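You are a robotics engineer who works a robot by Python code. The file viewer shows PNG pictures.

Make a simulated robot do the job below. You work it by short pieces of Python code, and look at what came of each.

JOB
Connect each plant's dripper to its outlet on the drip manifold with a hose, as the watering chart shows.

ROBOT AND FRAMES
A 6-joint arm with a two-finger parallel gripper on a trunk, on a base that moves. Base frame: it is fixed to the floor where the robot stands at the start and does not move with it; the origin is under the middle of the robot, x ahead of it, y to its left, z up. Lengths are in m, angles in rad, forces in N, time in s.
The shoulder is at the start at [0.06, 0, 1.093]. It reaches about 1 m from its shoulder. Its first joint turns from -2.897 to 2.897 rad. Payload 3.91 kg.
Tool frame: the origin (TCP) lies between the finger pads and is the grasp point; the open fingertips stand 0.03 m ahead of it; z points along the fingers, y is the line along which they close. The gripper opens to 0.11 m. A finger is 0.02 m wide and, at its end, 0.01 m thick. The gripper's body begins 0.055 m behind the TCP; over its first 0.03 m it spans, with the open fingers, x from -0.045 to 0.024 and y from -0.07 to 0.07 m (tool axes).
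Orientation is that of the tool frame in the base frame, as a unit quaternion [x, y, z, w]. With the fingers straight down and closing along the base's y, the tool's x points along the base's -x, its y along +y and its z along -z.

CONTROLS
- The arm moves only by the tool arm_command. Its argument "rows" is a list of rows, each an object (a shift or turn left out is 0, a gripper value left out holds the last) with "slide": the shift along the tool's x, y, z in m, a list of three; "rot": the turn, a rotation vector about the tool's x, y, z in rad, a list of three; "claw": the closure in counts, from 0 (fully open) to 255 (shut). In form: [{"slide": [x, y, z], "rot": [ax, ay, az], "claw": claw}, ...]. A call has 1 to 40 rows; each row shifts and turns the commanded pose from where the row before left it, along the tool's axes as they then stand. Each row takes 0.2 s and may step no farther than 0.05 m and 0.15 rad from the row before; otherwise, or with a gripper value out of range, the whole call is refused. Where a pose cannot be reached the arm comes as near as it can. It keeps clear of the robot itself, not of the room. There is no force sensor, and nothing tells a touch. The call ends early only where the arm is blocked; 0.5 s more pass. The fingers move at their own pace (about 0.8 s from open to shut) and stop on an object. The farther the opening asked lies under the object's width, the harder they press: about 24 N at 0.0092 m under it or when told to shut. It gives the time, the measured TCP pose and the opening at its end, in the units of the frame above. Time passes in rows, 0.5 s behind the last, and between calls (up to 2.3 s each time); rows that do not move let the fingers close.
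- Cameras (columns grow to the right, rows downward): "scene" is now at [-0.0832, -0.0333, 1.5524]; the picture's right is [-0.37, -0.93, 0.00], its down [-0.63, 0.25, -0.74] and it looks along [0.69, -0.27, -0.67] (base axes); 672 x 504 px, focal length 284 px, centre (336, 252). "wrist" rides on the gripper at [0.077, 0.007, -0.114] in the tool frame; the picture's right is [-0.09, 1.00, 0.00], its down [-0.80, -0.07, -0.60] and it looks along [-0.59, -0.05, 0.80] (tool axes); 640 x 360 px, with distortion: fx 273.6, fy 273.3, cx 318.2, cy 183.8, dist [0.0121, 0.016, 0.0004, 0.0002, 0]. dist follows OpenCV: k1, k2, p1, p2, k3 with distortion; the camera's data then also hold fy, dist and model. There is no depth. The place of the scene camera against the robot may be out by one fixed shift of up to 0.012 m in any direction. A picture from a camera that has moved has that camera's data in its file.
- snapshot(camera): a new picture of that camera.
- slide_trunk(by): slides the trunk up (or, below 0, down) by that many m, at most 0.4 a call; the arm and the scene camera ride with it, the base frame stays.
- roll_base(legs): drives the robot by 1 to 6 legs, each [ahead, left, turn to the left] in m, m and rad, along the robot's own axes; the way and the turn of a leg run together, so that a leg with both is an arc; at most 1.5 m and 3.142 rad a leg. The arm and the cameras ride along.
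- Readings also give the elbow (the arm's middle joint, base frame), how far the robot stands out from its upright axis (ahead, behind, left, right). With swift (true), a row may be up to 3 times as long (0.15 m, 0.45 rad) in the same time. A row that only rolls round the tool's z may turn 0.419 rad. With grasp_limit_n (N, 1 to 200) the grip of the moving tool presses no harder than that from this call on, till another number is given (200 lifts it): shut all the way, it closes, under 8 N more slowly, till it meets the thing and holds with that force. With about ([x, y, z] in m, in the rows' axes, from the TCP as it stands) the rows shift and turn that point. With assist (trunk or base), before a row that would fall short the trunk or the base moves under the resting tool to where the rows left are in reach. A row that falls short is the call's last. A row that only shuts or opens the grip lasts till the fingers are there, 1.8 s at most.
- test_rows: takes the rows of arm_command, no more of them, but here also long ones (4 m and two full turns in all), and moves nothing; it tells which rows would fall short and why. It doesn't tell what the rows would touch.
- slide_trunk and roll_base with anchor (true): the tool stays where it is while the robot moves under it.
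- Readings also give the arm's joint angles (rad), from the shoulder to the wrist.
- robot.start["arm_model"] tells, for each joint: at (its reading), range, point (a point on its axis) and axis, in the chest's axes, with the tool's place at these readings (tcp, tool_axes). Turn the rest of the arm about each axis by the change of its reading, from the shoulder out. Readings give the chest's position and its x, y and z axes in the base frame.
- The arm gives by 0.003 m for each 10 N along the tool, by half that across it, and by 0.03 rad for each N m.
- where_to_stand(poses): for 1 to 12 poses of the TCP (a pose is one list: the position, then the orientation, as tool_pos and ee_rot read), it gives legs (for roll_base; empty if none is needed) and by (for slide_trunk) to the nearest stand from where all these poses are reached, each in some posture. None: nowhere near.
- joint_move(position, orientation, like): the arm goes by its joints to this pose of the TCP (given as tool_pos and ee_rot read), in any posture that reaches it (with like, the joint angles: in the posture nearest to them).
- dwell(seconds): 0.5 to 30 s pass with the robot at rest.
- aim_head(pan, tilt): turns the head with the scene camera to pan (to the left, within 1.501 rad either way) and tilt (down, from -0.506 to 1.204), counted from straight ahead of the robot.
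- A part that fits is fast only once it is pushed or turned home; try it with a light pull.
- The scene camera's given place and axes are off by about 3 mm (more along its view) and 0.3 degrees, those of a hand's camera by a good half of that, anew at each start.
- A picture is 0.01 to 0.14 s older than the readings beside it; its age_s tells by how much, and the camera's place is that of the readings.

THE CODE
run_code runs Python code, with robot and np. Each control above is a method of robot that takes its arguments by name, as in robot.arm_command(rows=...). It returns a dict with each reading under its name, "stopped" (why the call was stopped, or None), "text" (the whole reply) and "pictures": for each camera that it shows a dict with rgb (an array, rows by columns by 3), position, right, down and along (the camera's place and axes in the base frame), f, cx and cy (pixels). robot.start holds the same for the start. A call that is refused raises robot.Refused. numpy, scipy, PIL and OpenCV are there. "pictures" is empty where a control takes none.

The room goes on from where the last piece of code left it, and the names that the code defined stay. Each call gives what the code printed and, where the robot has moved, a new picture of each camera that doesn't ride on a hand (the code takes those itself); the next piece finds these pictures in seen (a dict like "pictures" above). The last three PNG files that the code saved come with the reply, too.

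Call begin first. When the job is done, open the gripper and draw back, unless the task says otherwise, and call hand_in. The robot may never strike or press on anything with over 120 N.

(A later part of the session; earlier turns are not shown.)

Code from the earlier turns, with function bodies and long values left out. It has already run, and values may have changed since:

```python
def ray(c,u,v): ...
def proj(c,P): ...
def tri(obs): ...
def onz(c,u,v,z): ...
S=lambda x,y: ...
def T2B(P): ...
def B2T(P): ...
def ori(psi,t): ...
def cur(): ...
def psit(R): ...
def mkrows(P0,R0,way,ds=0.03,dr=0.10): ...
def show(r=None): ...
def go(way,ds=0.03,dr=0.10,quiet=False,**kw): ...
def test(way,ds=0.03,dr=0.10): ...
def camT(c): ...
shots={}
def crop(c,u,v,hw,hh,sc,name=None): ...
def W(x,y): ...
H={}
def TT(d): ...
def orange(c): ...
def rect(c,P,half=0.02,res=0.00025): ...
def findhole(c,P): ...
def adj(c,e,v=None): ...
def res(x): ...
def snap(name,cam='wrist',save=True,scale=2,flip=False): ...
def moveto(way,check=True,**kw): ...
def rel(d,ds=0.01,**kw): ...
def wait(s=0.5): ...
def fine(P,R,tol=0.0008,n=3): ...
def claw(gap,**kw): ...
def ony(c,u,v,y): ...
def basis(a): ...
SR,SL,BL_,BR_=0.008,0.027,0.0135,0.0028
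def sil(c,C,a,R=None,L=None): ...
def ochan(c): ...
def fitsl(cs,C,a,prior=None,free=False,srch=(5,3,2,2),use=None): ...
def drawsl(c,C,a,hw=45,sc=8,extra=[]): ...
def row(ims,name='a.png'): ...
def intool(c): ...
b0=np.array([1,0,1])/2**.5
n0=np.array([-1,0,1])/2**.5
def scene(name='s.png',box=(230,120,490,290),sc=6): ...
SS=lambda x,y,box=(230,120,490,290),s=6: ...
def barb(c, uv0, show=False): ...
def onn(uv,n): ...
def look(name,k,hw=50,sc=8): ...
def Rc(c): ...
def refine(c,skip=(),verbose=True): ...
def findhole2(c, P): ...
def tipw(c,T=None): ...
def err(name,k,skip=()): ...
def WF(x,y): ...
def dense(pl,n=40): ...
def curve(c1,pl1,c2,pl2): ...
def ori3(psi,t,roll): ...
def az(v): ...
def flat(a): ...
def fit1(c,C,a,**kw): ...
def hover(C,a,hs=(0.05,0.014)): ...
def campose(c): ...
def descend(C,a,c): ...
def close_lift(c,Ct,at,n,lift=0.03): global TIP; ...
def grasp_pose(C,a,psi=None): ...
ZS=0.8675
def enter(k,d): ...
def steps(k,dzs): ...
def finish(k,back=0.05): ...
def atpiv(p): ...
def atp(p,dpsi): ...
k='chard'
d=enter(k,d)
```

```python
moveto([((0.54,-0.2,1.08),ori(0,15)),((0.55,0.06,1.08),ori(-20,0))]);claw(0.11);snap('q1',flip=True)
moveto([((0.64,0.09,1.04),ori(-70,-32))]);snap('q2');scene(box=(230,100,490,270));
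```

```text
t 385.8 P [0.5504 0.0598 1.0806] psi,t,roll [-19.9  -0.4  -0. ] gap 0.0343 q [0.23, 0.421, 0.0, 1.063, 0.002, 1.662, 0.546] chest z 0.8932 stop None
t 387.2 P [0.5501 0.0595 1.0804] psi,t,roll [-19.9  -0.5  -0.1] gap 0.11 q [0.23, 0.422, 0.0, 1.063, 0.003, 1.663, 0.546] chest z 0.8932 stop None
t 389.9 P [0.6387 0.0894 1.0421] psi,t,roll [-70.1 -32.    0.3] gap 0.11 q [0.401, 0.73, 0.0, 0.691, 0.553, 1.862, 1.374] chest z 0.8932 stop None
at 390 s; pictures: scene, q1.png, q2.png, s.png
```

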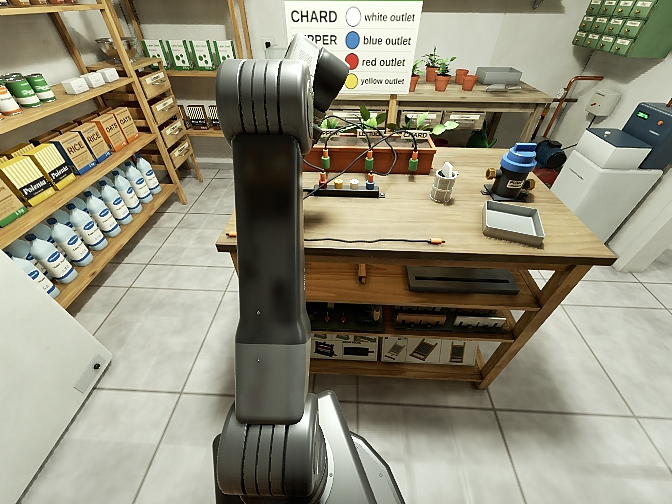

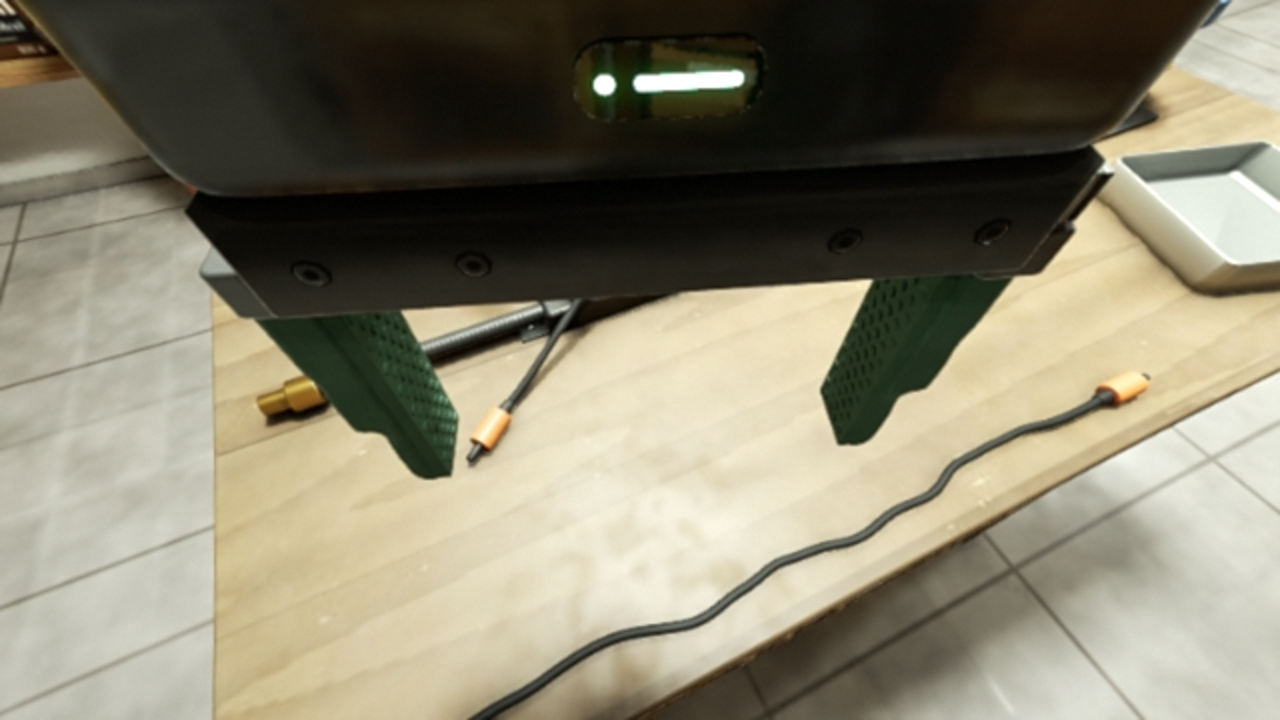

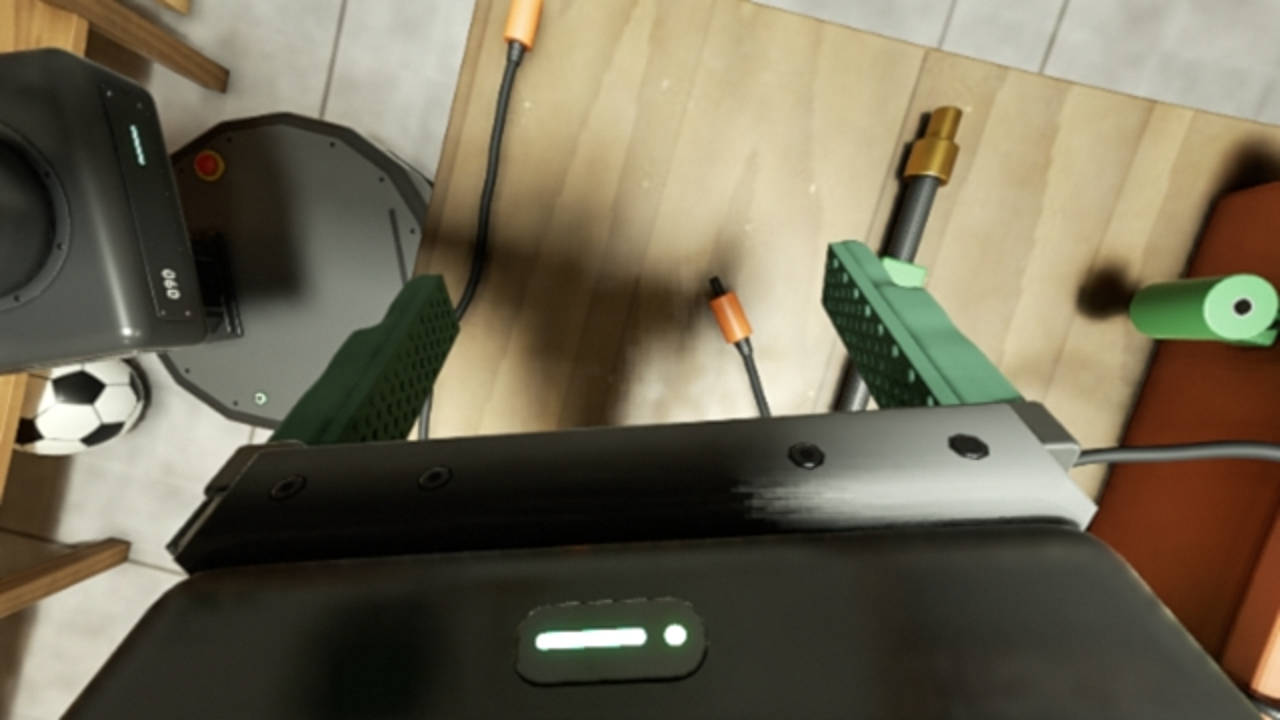

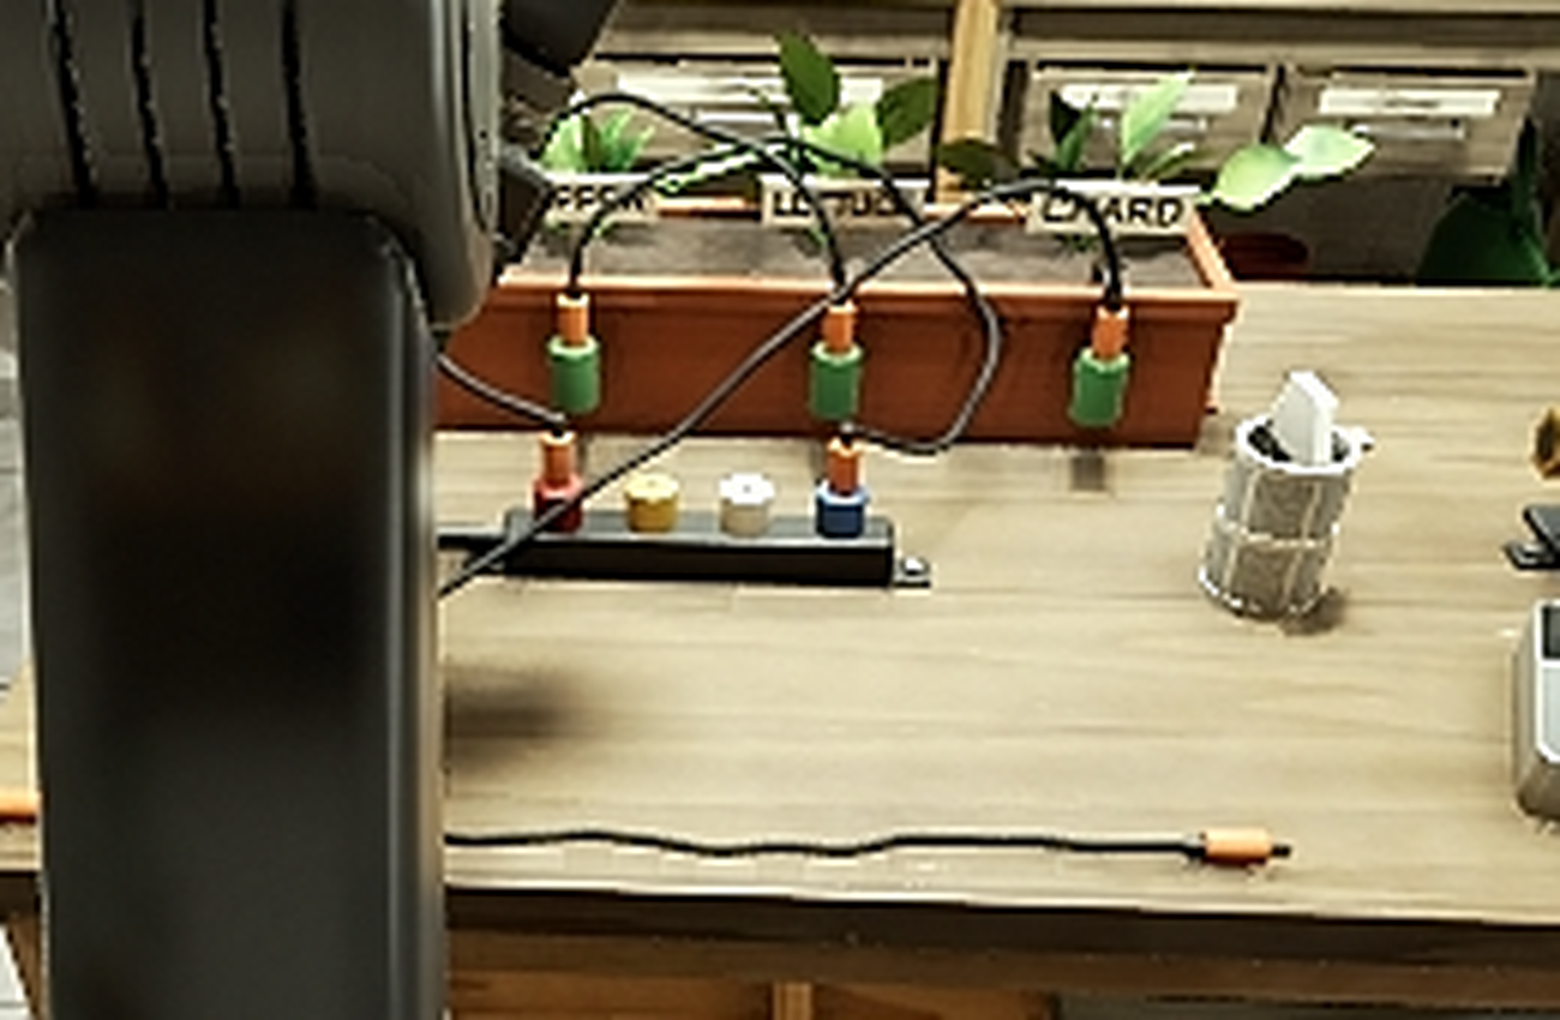

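```python
c=shots['q2']
C=onz(c,*W(731,317),ZS);a=flat(onz(c,*W(715,280),ZS)-C)
C,a,e=fitsl([shots['q1'],shots['q2']],C,a);print(C,a,az(a),e)
claw(0.03)
Rv=ori(az(-a),0);Pv=np.array([C[0],C[1],0.892])
moveto([((0.66,0.11,1.02),Rv),(Pv+[0,0,0.03],Rv)],ds=0.02)
c=snap('p');C,a,e=fit1(c,C,a);print(C,a,az(a),e);drawsl(c,C,a,60,6).save('a.png')
```

```text
[0.6826 0.111  0.8676] [-0.6464  0.7628 -0.0177] 130.28075967384476 0.4532610960618924
t 391.0 P [0.639  0.0913 1.0422] psi,t,roll [-70.1 -32.2   0.2] gap 0.0306 q [0.401, 0.731, 0.0, 0.686, 0.557, 1.866, 1.377] chest z 0.8932 stop None
t 394.1 P [0.6846 0.1098 0.9202] psi,t,roll [-49.6   0.3   0. ] gap 0.0306 q [0.19, 0.815, 0.0, 0.887, -0.003, 1.436, 1.105] chest z 0.8928 stop None
[0.6856 0.107  0.857 ] [-0.654   0.7564 -0.0051] 130.84734335162736 1.9706104746575768
at 394 s; pictures: scene, p.png, a.png
```

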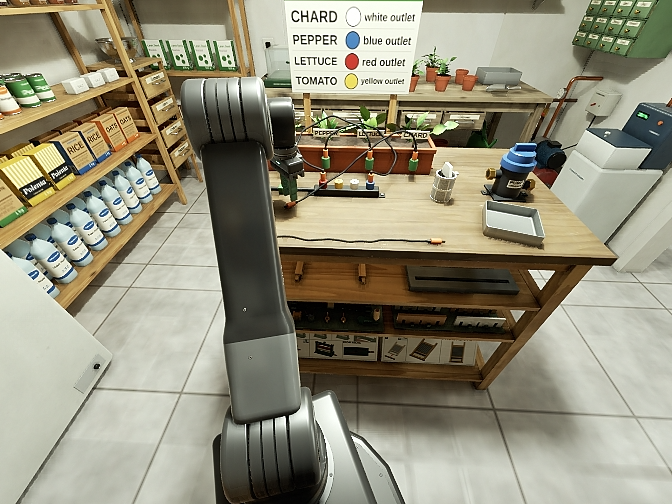

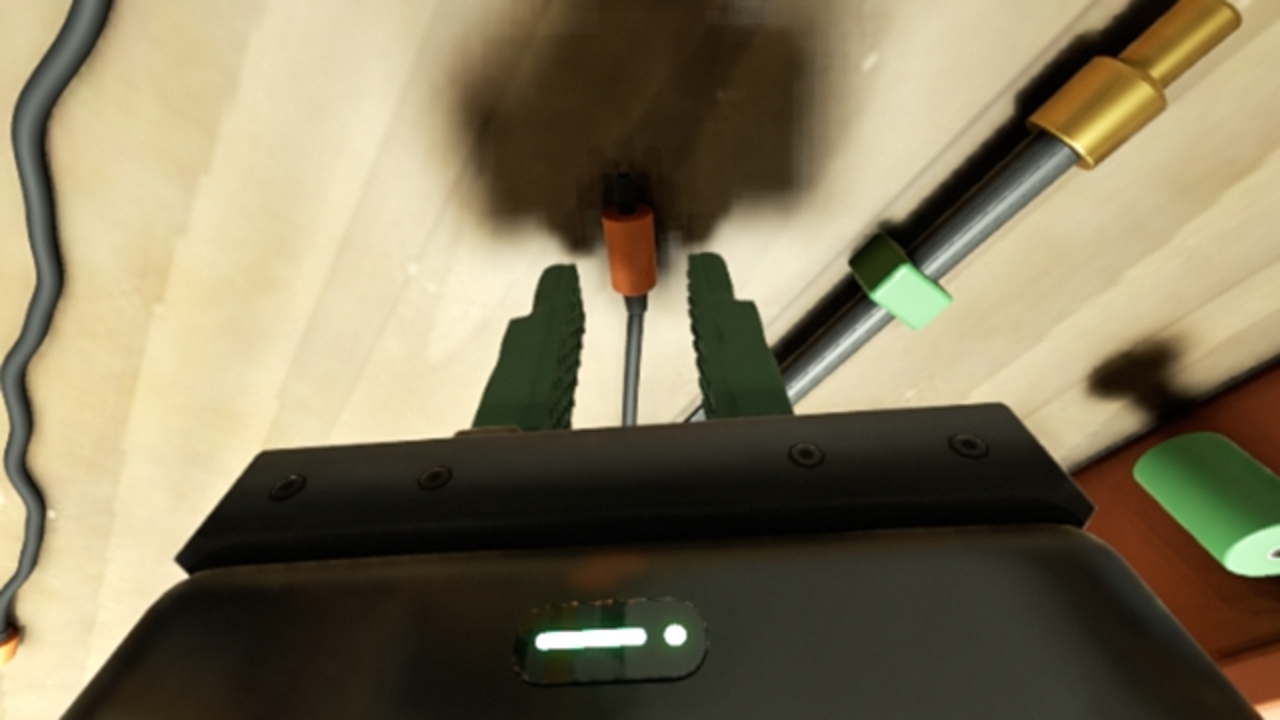

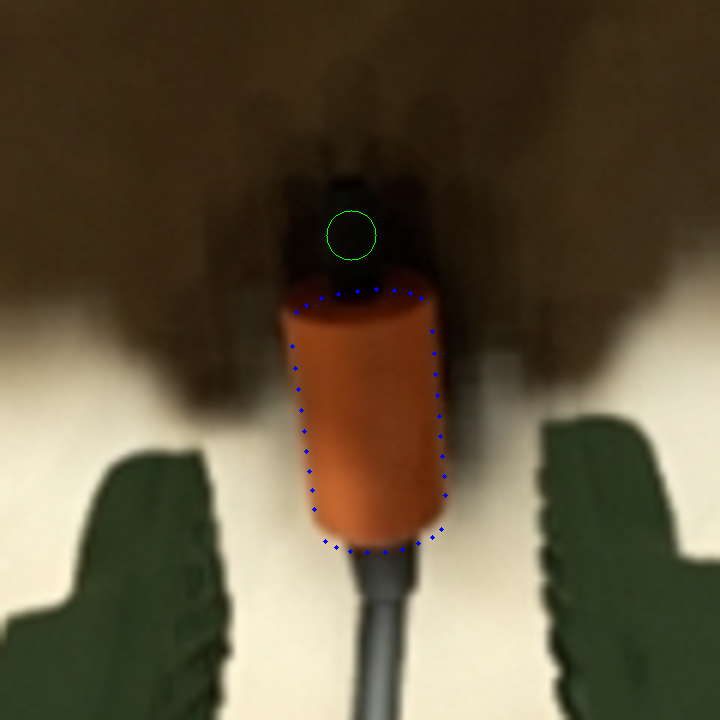

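```python
moveto([(Pv,Rv)],ds=0.008);fine(Pv,Rv,tol=0.0015,n=1)
claw(0.0)
R2=ori(-72,0);P2=np.array([0.602,0.060,0.8925])
moveto([(Pv+[0,0,0.015],Rv),(P2+[0,0,0.015],R2),(P2,R2)],ds=0.008)
claw(0.024);wait(1.0);snap('p');scene(box=(230,100,490,270));
```

```text
t 395.3 P [0.6824 0.1124 0.8945] psi,t,roll [-49.6   0.2   0.1] gap 0.0306 q [0.188, 0.831, 0.0, 0.934, -0.003, 1.372, 1.108] chest z 0.8927 stop None
t 395.7 P [0.6826 0.1095 0.8914] psi,t,roll [-49.7  -0.   -0.3] gap 0.0306 q [0.192, 0.84, 0.0, 0.927, -0.002, 1.381, 1.105] chest z 0.8927 stop None
t 396.5 P [0.6815 0.1094 0.8912] psi,t,roll [-50.2  -0.2  -0.5] gap 0.0147 q [0.192, 0.838, 0.0, 0.929, 0.0, 1.381, 1.112] chest z 0.8927 stop None
t 400.1 P [0.6018 0.0598 0.8911] psi,t,roll [-71.5  -0.1   0.1] gap 0.0147 q [0.246, 0.651, 0.0, 1.258, 0.002, 1.23, 1.431] chest z 0.8928 stop None
t 400.8 P [0.6014 0.0596 0.8914] psi,t,roll [-71.5   0.1   0.4] gap 0.0248 q [0.246, 0.648, 0.0, 1.265, 0.0, 1.22, 1.433] chest z 0.8927 stop None
at 402 s; pictures: scene, p.png, s.png
```

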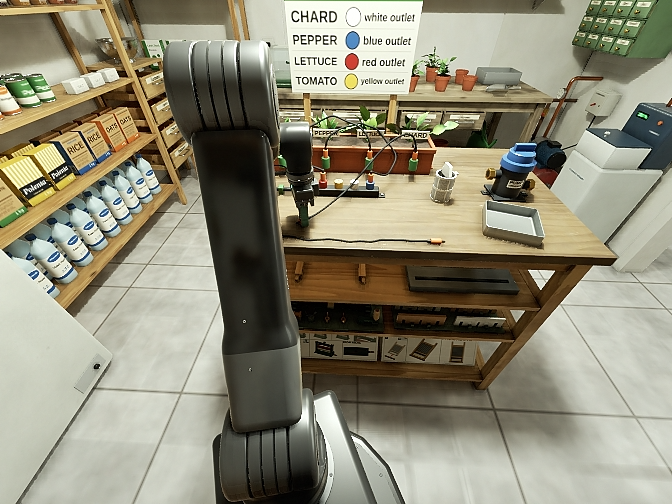

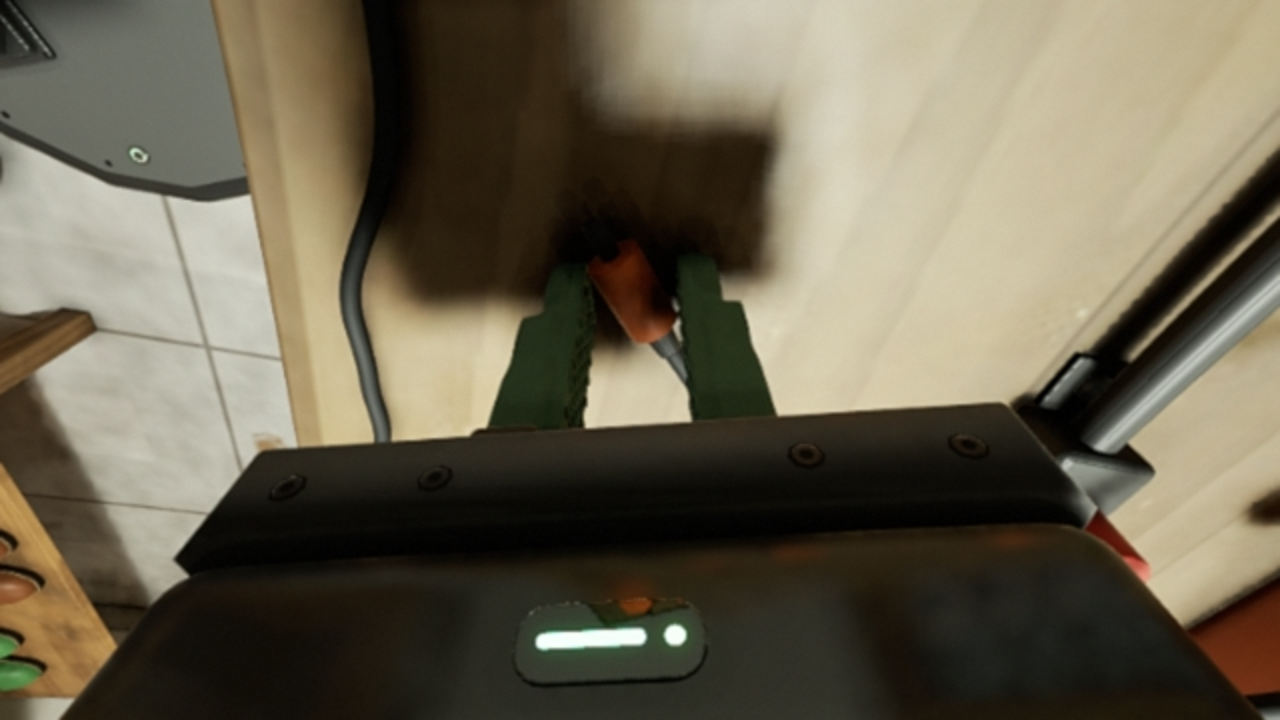

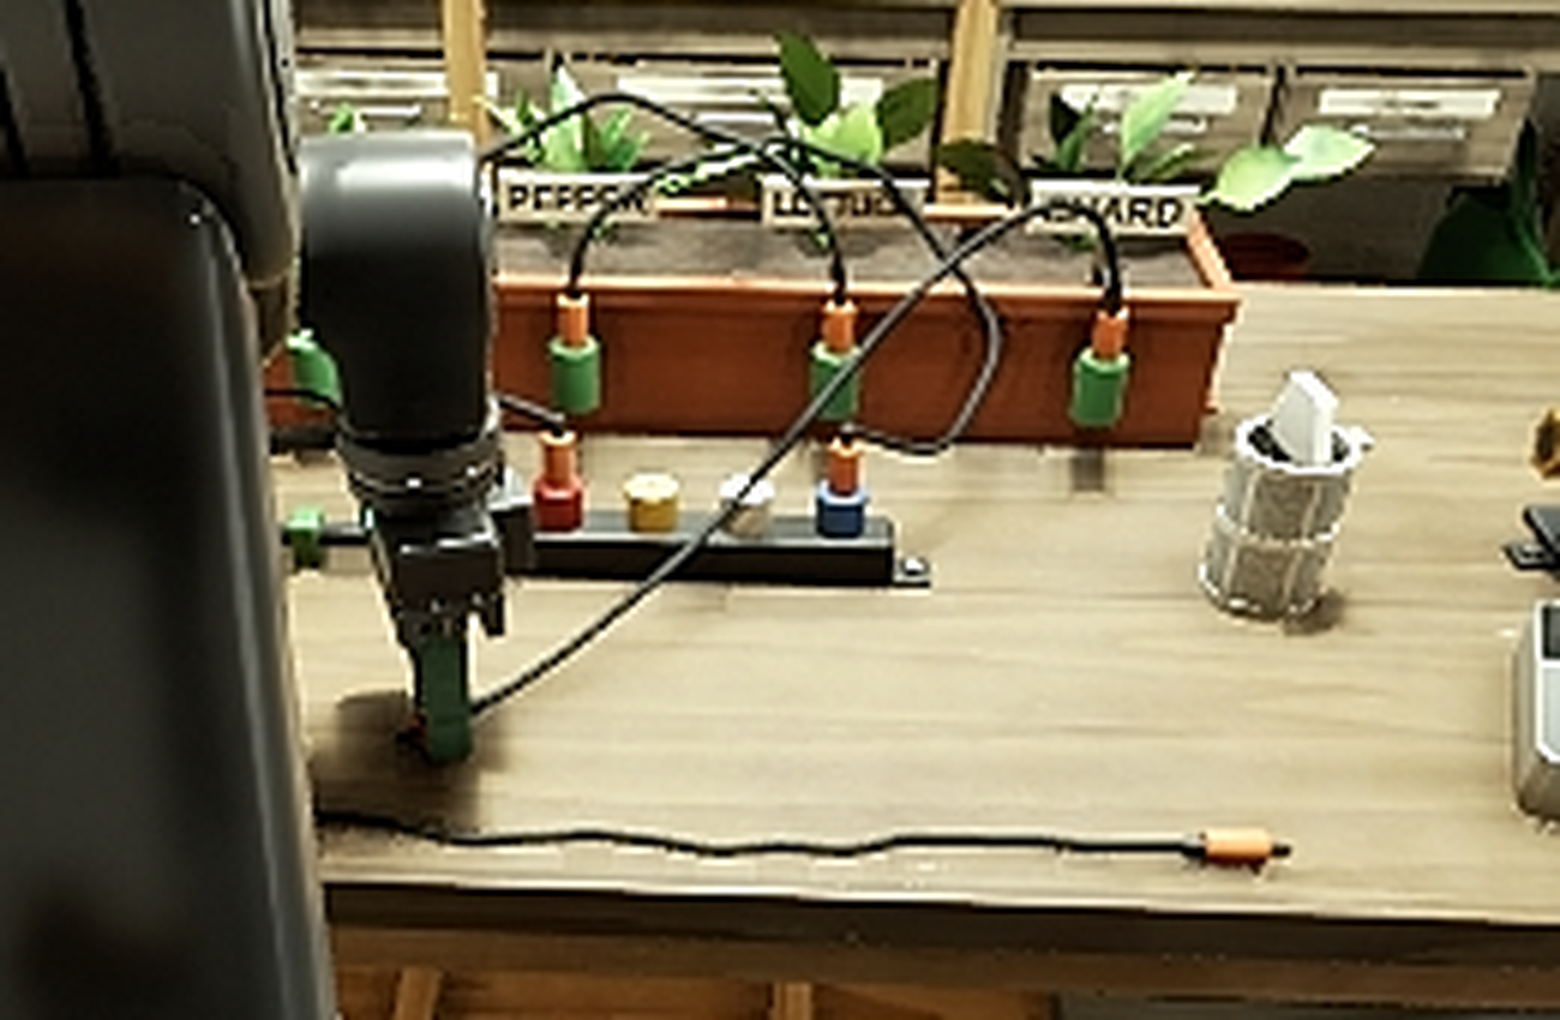

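```python
moveto([(P2,ori(-58,0))],dr=0.05)
claw(0.0)
R2=ori(-58,0);P2=np.array([0.590,0.052,0.8925])
moveto([(P2+[0.006,0.004,0.004],R2),(P2,R2)],ds=0.004)
claw(0.0195);wait(0.5)
c=snap('p0',save=False)
Cq=np.array([0.590,0.052,ZS]);aq=np.array([np.cos(np.radians(122)),np.sin(np.radians(122)),0])
way=[]
for t in(-10,-20,-30,-38,-45):
    R=ori(-58,t);tr=np.radians(-t)
    tipc=Cq+aq*0.0024*t/-45;tipc[2]=0.8625+0.01*np.sin(tr)
    way.append((tipc-R[:,2]*0.03,R))
print(way[-1][0],grasp_pose(Cq,aq)[0])
moveto(way,ds=0.005,dr=0.06)
c=snap('p');C,a,e=fit1(c,Cq,aq,srch=(7,4,2,2));print(C,a,az(a),e);row([crop(shots['p0'],318,140,60,60,6),drawsl(c,C,a,60,6)]);scene(box=(230,100,490,270));
```

```text
t 403.4 P [0.6019 0.0601 0.8915] psi,t,roll [-58.4  -0.2  -0.2] gap 0.0248 q [0.248, 0.649, 0.0, 1.258, 0.003, 1.236, 1.201] chest z 0.8927 stop None
t 404.1 P [0.6013 0.0611 0.8924] psi,t,roll [-58.4  -0.3  -0.3] gap 0.0147 q [0.246, 0.651, 0.0, 1.257, 0.003, 1.237, 1.201] chest z 0.8927 stop None
t 405.9 P [0.5904 0.0514 0.8927] psi,t,roll [-57.8   0.2   0.1] gap 0.0147 q [0.257, 0.625, 0.0, 1.302, -0.005, 1.211, 1.185] chest z 0.8928 stop None
t 406.6 P [0.5905 0.0512 0.8929] psi,t,roll [-57.8   0.2  -0. ] gap 0.0196 q [0.258, 0.625, 0.0, 1.3, -0.005, 1.213, 1.185] chest z 0.8927 stop None
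[0.6    0.036  0.8908] [0.6    0.0361 0.8875]
t 410.6 P [0.6001 0.0372 0.8905] psi,t,roll [-57.8 -45.1  -0.1] gap 0.0196 q [0.522, 0.878, 0.0, 0.927, 0.618, 1.829, 0.927] chest z 0.8927 stop None
[0.5892 0.0537 0.8673] [-0.679   0.7201  0.1432] 133.3175899987 0.8175716647647463
at 411 s; pictures: scene, p.png, a.png, s.png
```

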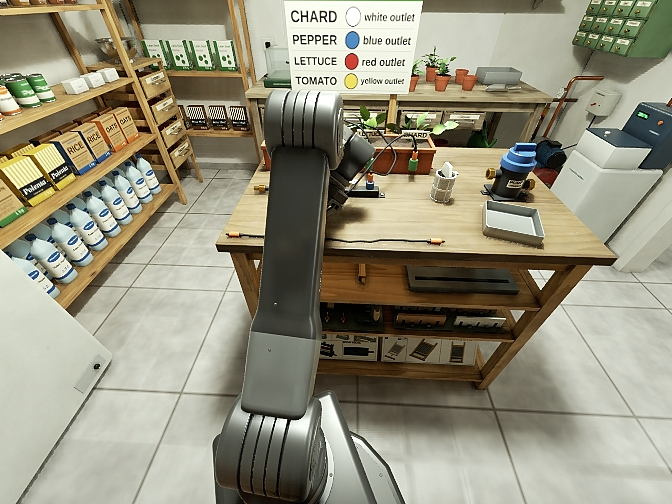

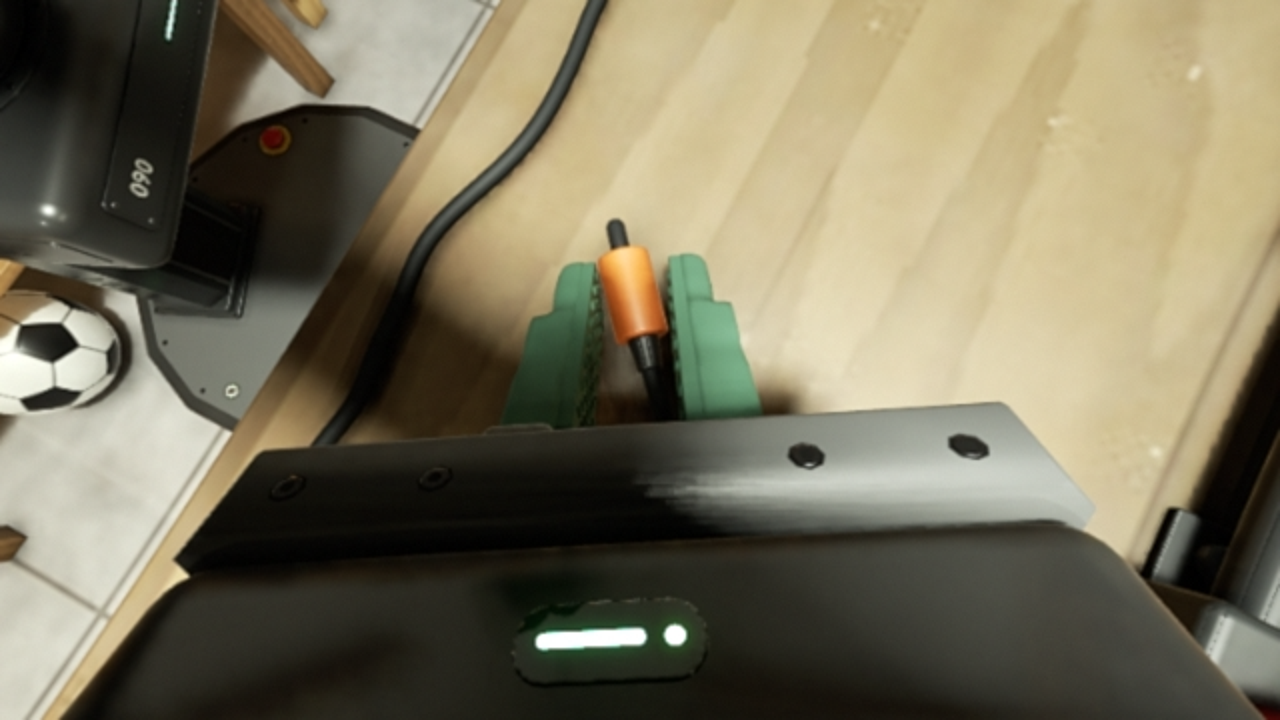

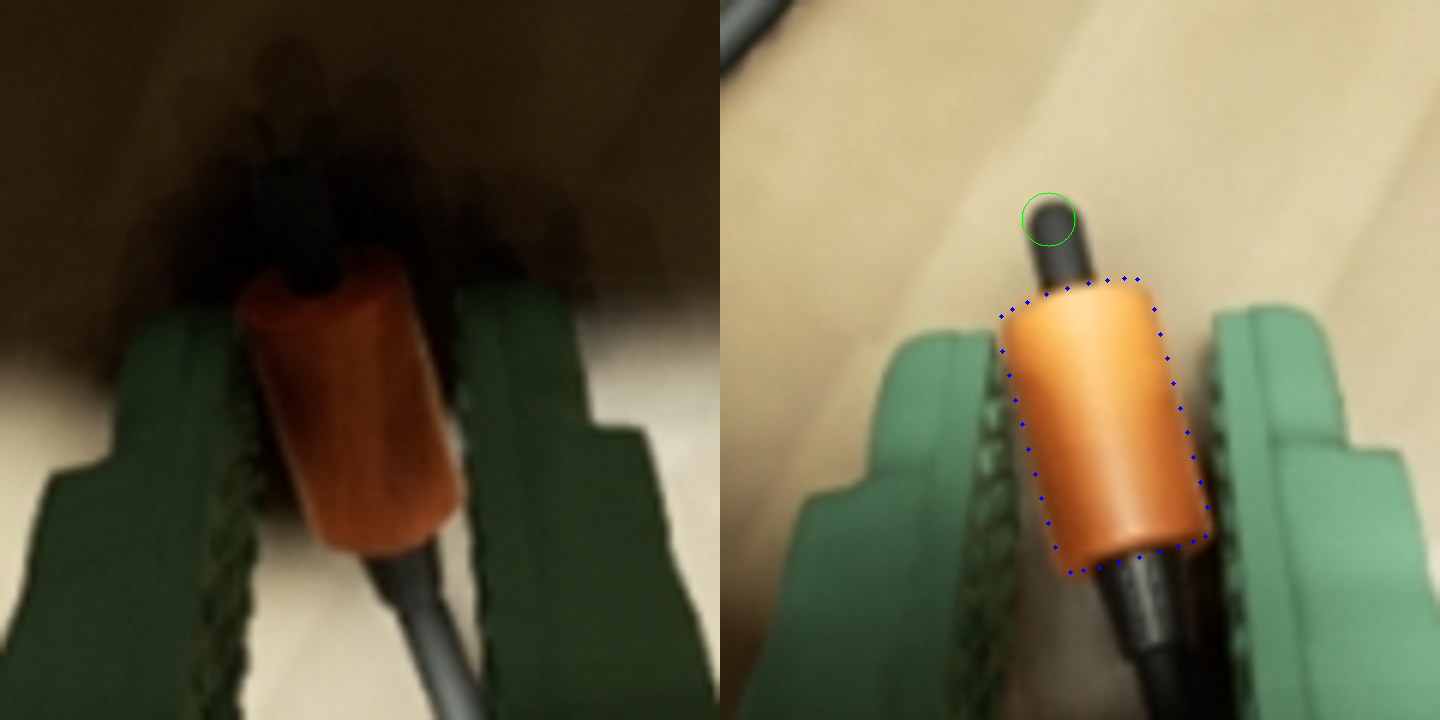

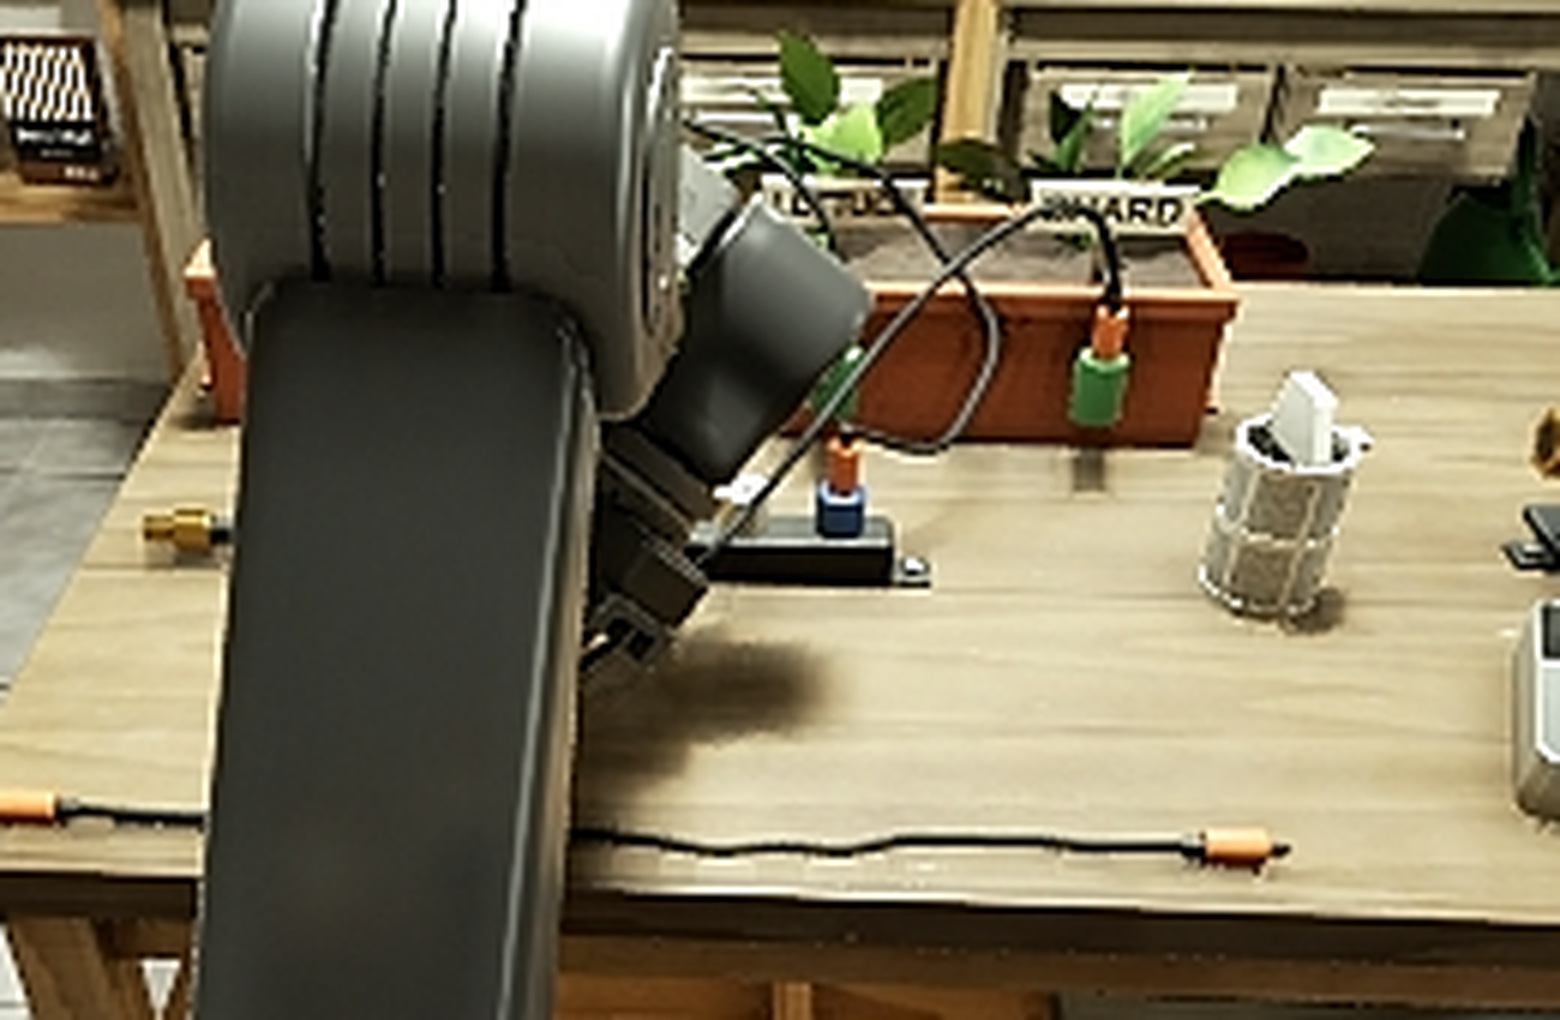

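```python
moveto([(cur()[0]+aq*0.0012+[0,0,-0.003],ori(-54,-45))],ds=0.003)
c=snap('pa',save=False)
Ct,at,e=fitsl([intool(c)],0.02*b0+0.022*n0,b0+[0,-0.12,0],prior=lambda C,a:[(C@n0-0.021)/0.002,a@n0/0.03]);print(Ct@b0,Ct@n0,Ct[1],at@n0,at[1])
claw(0.0);c6=snap('pb',save=False)
rel([0,0,0.025]);c7=snap('pc',save=False)
x=barb(c7,(315,112));Pt=onn(x[:2],0.020);print(x[:4],Pt@b0,Pt[1]);TIP=Pt+b0*BR_
row([crop(cc,318,140,50,50,6) for cc in(c,c6,c7)])
```

```text
t 411.3 P [0.5995 0.0367 0.8883] psi,t,roll [-54.5 -44.8   0.2] gap 0.0195 q [0.513, 0.89, 0.0, 0.911, 0.597, 1.854, 0.883] chest z 0.8928 stop None
0.019996194416175096 0.02331057701558218 0.0011717582464643675 -0.08629964632623499 -0.1331055970320711
t 412.1 P [0.598  0.0366 0.8868] psi,t,roll [-54.3 -45.    0. ] gap 0.0146 q [0.511, 0.892, 0.0, 0.911, 0.597, 1.857, 0.881] chest z 0.8925 stop None
t 413.4 P [0.5999 0.036  0.912 ] psi,t,roll [-54.4 -44.9   0.2] gap 0.0146 q [0.513, 0.867, 0.0, 0.883, 0.606, 1.899, 0.911] chest z 0.8924 stop None
[315.5436 111.3384   4.7072   0.0614] 0.04110320851684623 0.001362159185397998
at 413 s; pictures: scene, a.png
```

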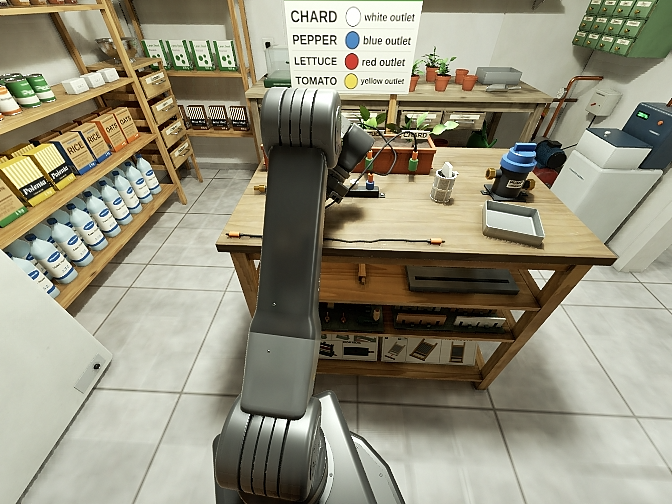

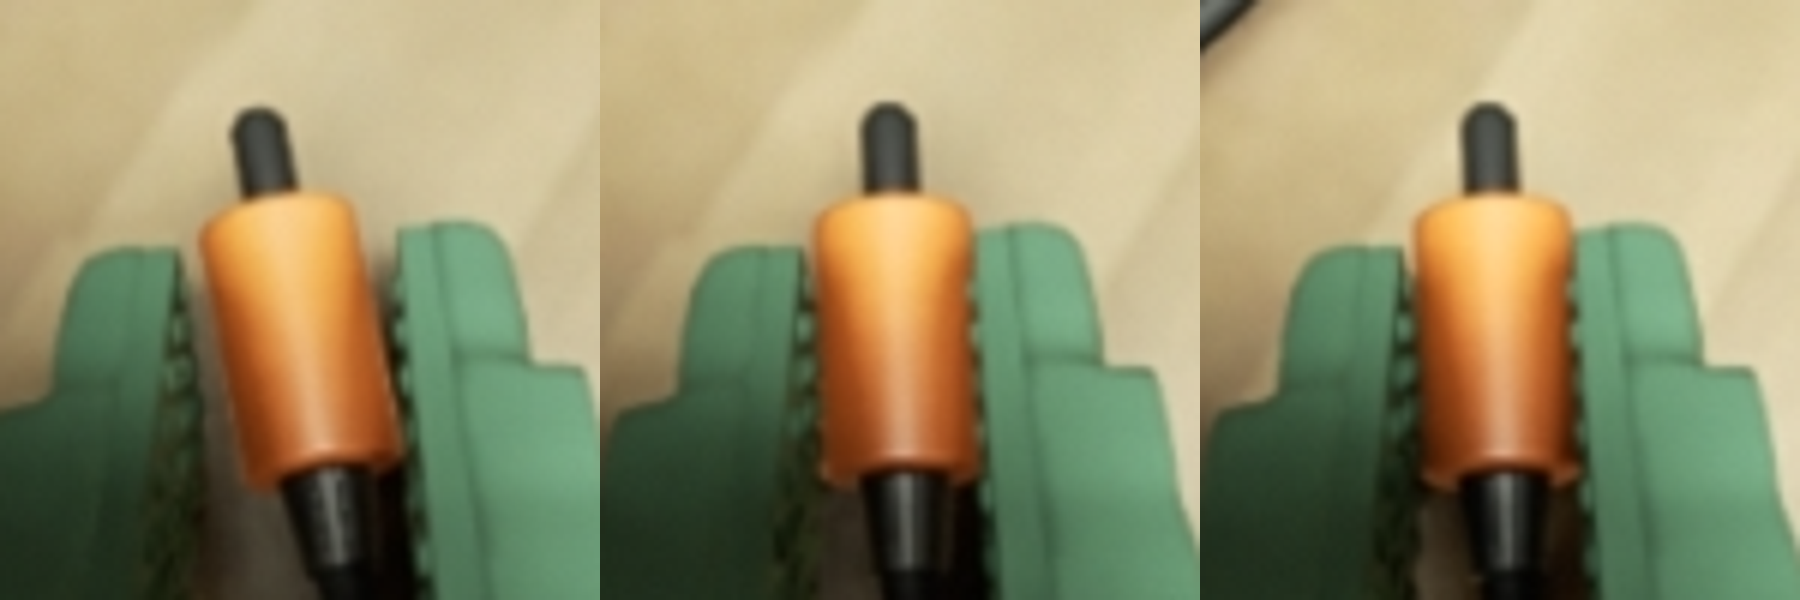

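```python
k='white';Ri=ori(0,45);Pi=H[k]-Ri@TIP
moveto([((0.605,0.03,0.97),ori(-50,-15)),((0.625,0.0,1.0),ori(-30,30)),((0.68,-0.05,0.995),ori(-10,45)),(Pi+[0,0,0.03],Ri)],ds=0.012,dr=0.07)
snap('w',flip=True);scene(box=(230,80,490,250));
```

```text
t 421.0 P [ 0.7385 -0.0824  0.9857] psi,t,roll [-0.1 45.4  0.1] gap 0.0146 q [0.506, 0.616, 0.0, 1.199, 0.108, 0.538, -0.147] chest z 0.8924 stop None
at 421 s; pictures: scene, w.png, s.png
```

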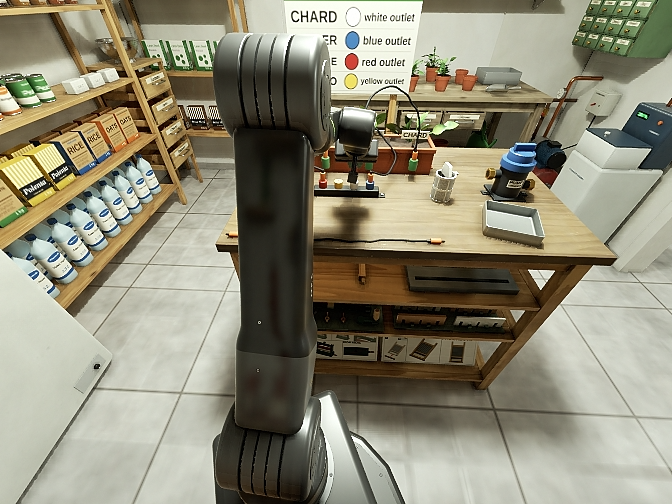

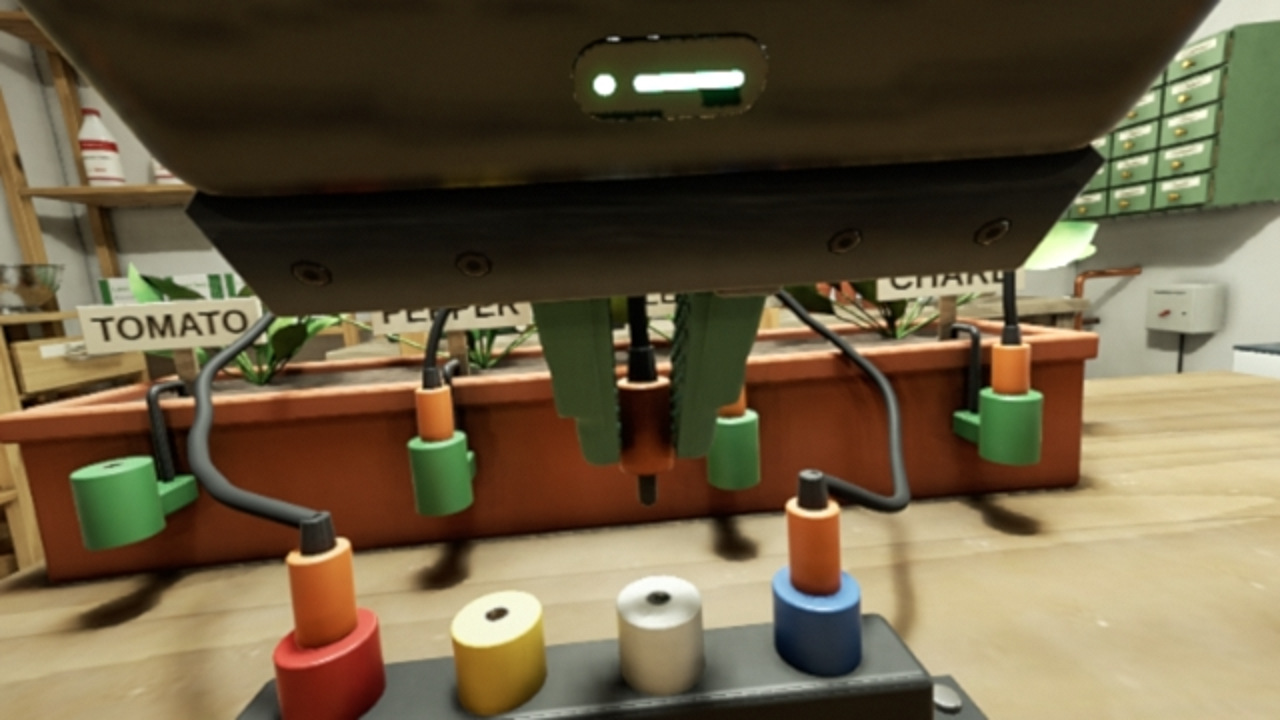

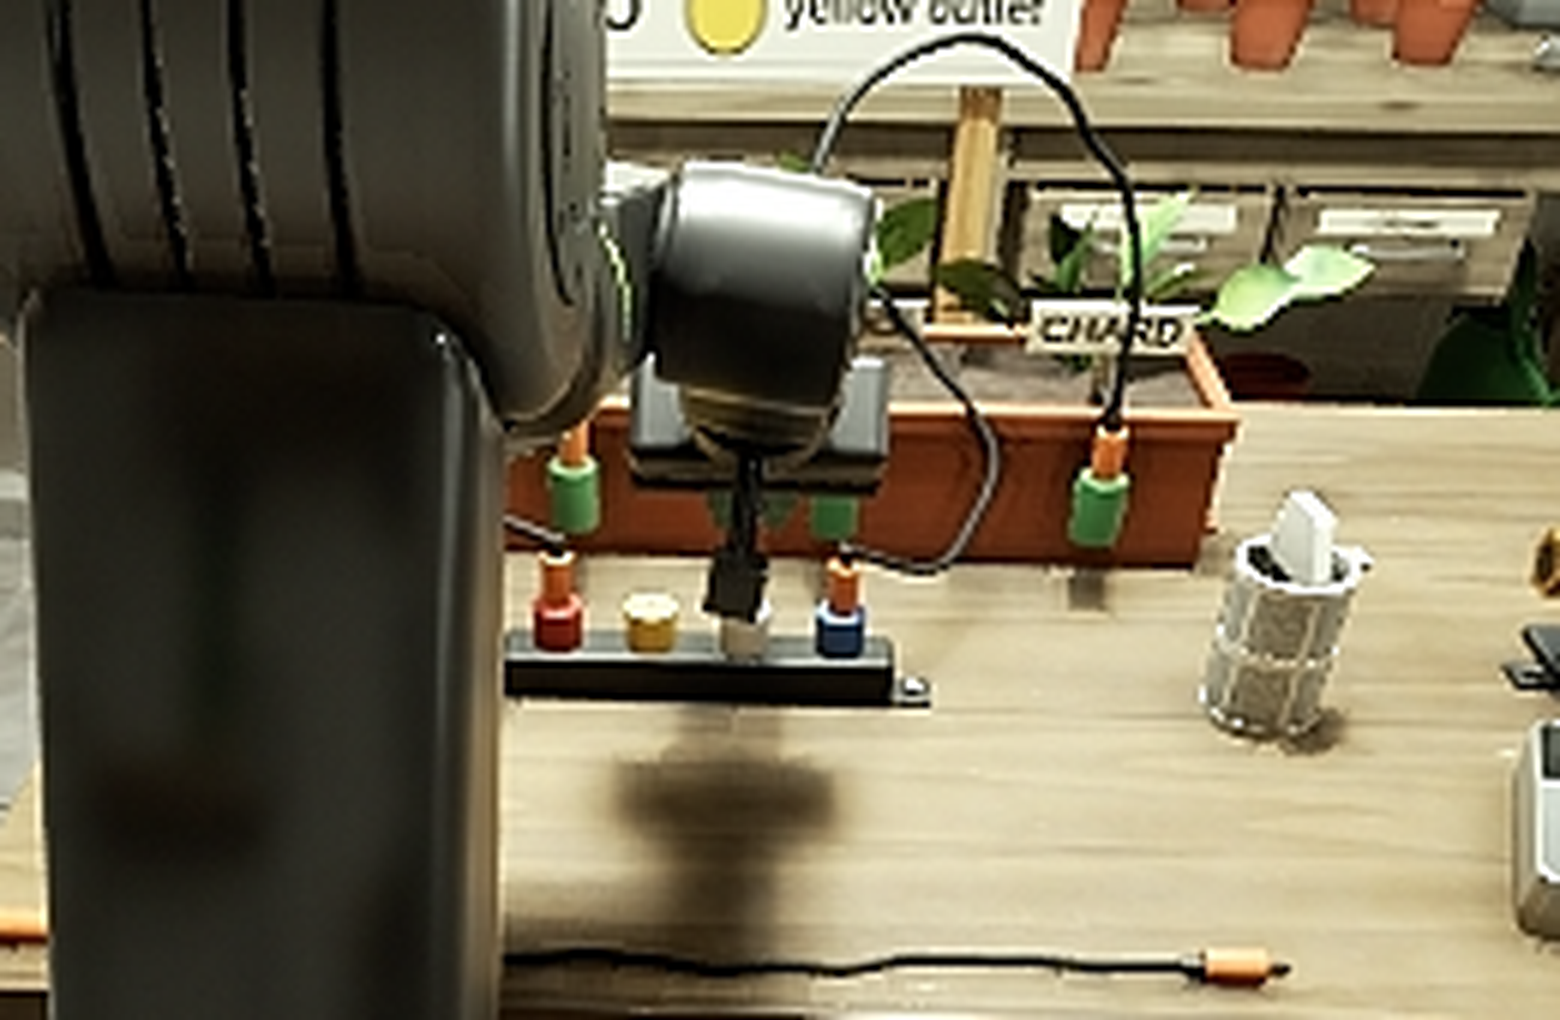

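```python
moveto([(Pi+[0,0,0.009],Ri)],ds=0.008)
look('i1',k);d=err('i1',k)
d=enter(k,d)
```

```text
t 422.1 P [ 0.7411 -0.0824  0.9628] psi,t,roll [-0.2 44.9  0.1] gap 0.0146 q [0.508, 0.644, 0.0, 1.213, 0.115, 0.506, -0.154] chest z 0.8924 stop None
holes ['white', 'yellow', 'tomato'] res [ 0.2 -0.  -0.2  0.2  0.  -0.1] shift mm [ 1.3 -0.   0. ]
tip-hole mm [1.4 0.5 8.4]
t 423.0 P [ 0.7408 -0.0823  0.9582] psi,t,roll [-0.2 44.9  0.1] gap 0.0146 q [0.51, 0.648, 0.0, 1.218, 0.119, 0.496, -0.161] chest z 0.8924 stop None
holes ['white', 'yellow', 'tomato'] res [ 0.3  0.  -0.2  0.1 -0.  -0.2] shift mm [ 1.1  0.2 -0.2]
tip-hole mm [ 1.3 -0.1  4.2]
t 424.4 P [ 0.7402 -0.082   0.949 ] psi,t,roll [ 0.  45.3  0. ] gap 0.0146 q [0.508, 0.653, 0.0, 1.241, 0.122, 0.461, -0.164] chest z 0.8925 stop None
holes ['yellow', 'tomato'] res [-0.1  0.1  0.1 -0.3] shift mm [-0.2 -0.2 -0.2]
tip-hole mm [-0.2 -0.  -4.2]
at 424 s; pictures: scene, a.png
```

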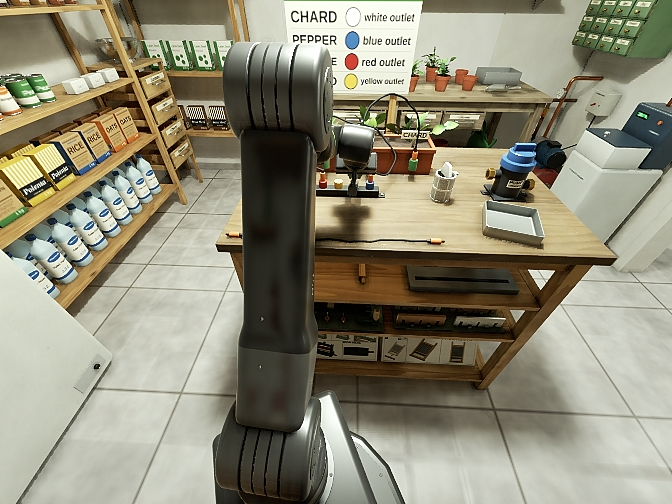

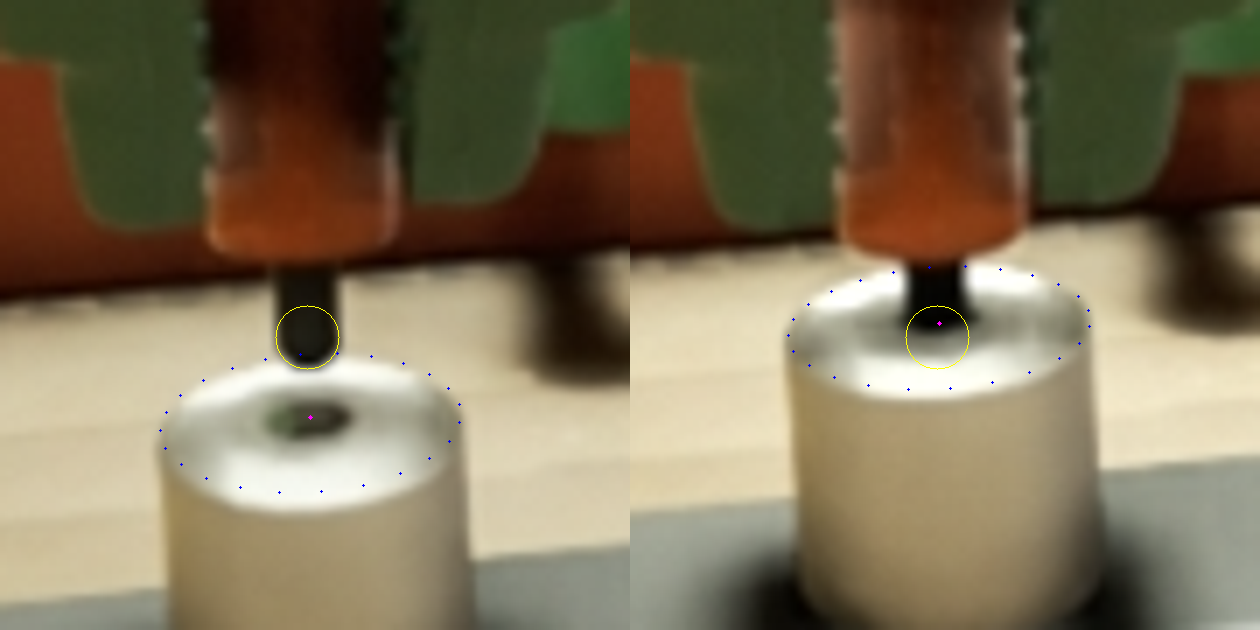

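```python
steps(k,[-0.007,-0.005,-0.003])
```

```text
t 425.4 P [ 0.7391 -0.0827  0.9459] psi,t,roll [ 0.1 45.5  0. ] gap 0.0146 q [0.508, 0.656, 0.0, 1.248, 0.126, 0.443, -0.169] chest z 0.8921 stop None
holes ['yellow'] res [-0.1  0. ] shift mm [ 0.3 -0.6  0.4]
tip-hole mm [-0.2 -0.1 -7.6]
t 426.1 P [ 0.7392 -0.0835  0.9411] psi,t,roll [-0.  45.8  0. ] gap 0.0146 q [0.508, 0.661, 0.0, 1.255, 0.131, 0.429, -0.175] chest z 0.8921 stop None
holes ['yellow'] res [-0.1  0.1] shift mm [ 0.4 -0.7  1.1]
tip-hole mm [ -1.3  -0.4 -12.2]
t 426.7 P [ 0.739  -0.0834  0.941 ] psi,t,roll [ 0.  46.2 -0.1] gap 0.0146 q [0.508, 0.663, 0.0, 1.258, 0.134, 0.421, -0.176] chest z 0.8922 stop None
holes ['yellow'] res [0. 0.] shift mm [0. 0. 0.]
tip-hole mm [  0.9   0.4 -13.1]
at 427 s; pictures: scene, a.png
```

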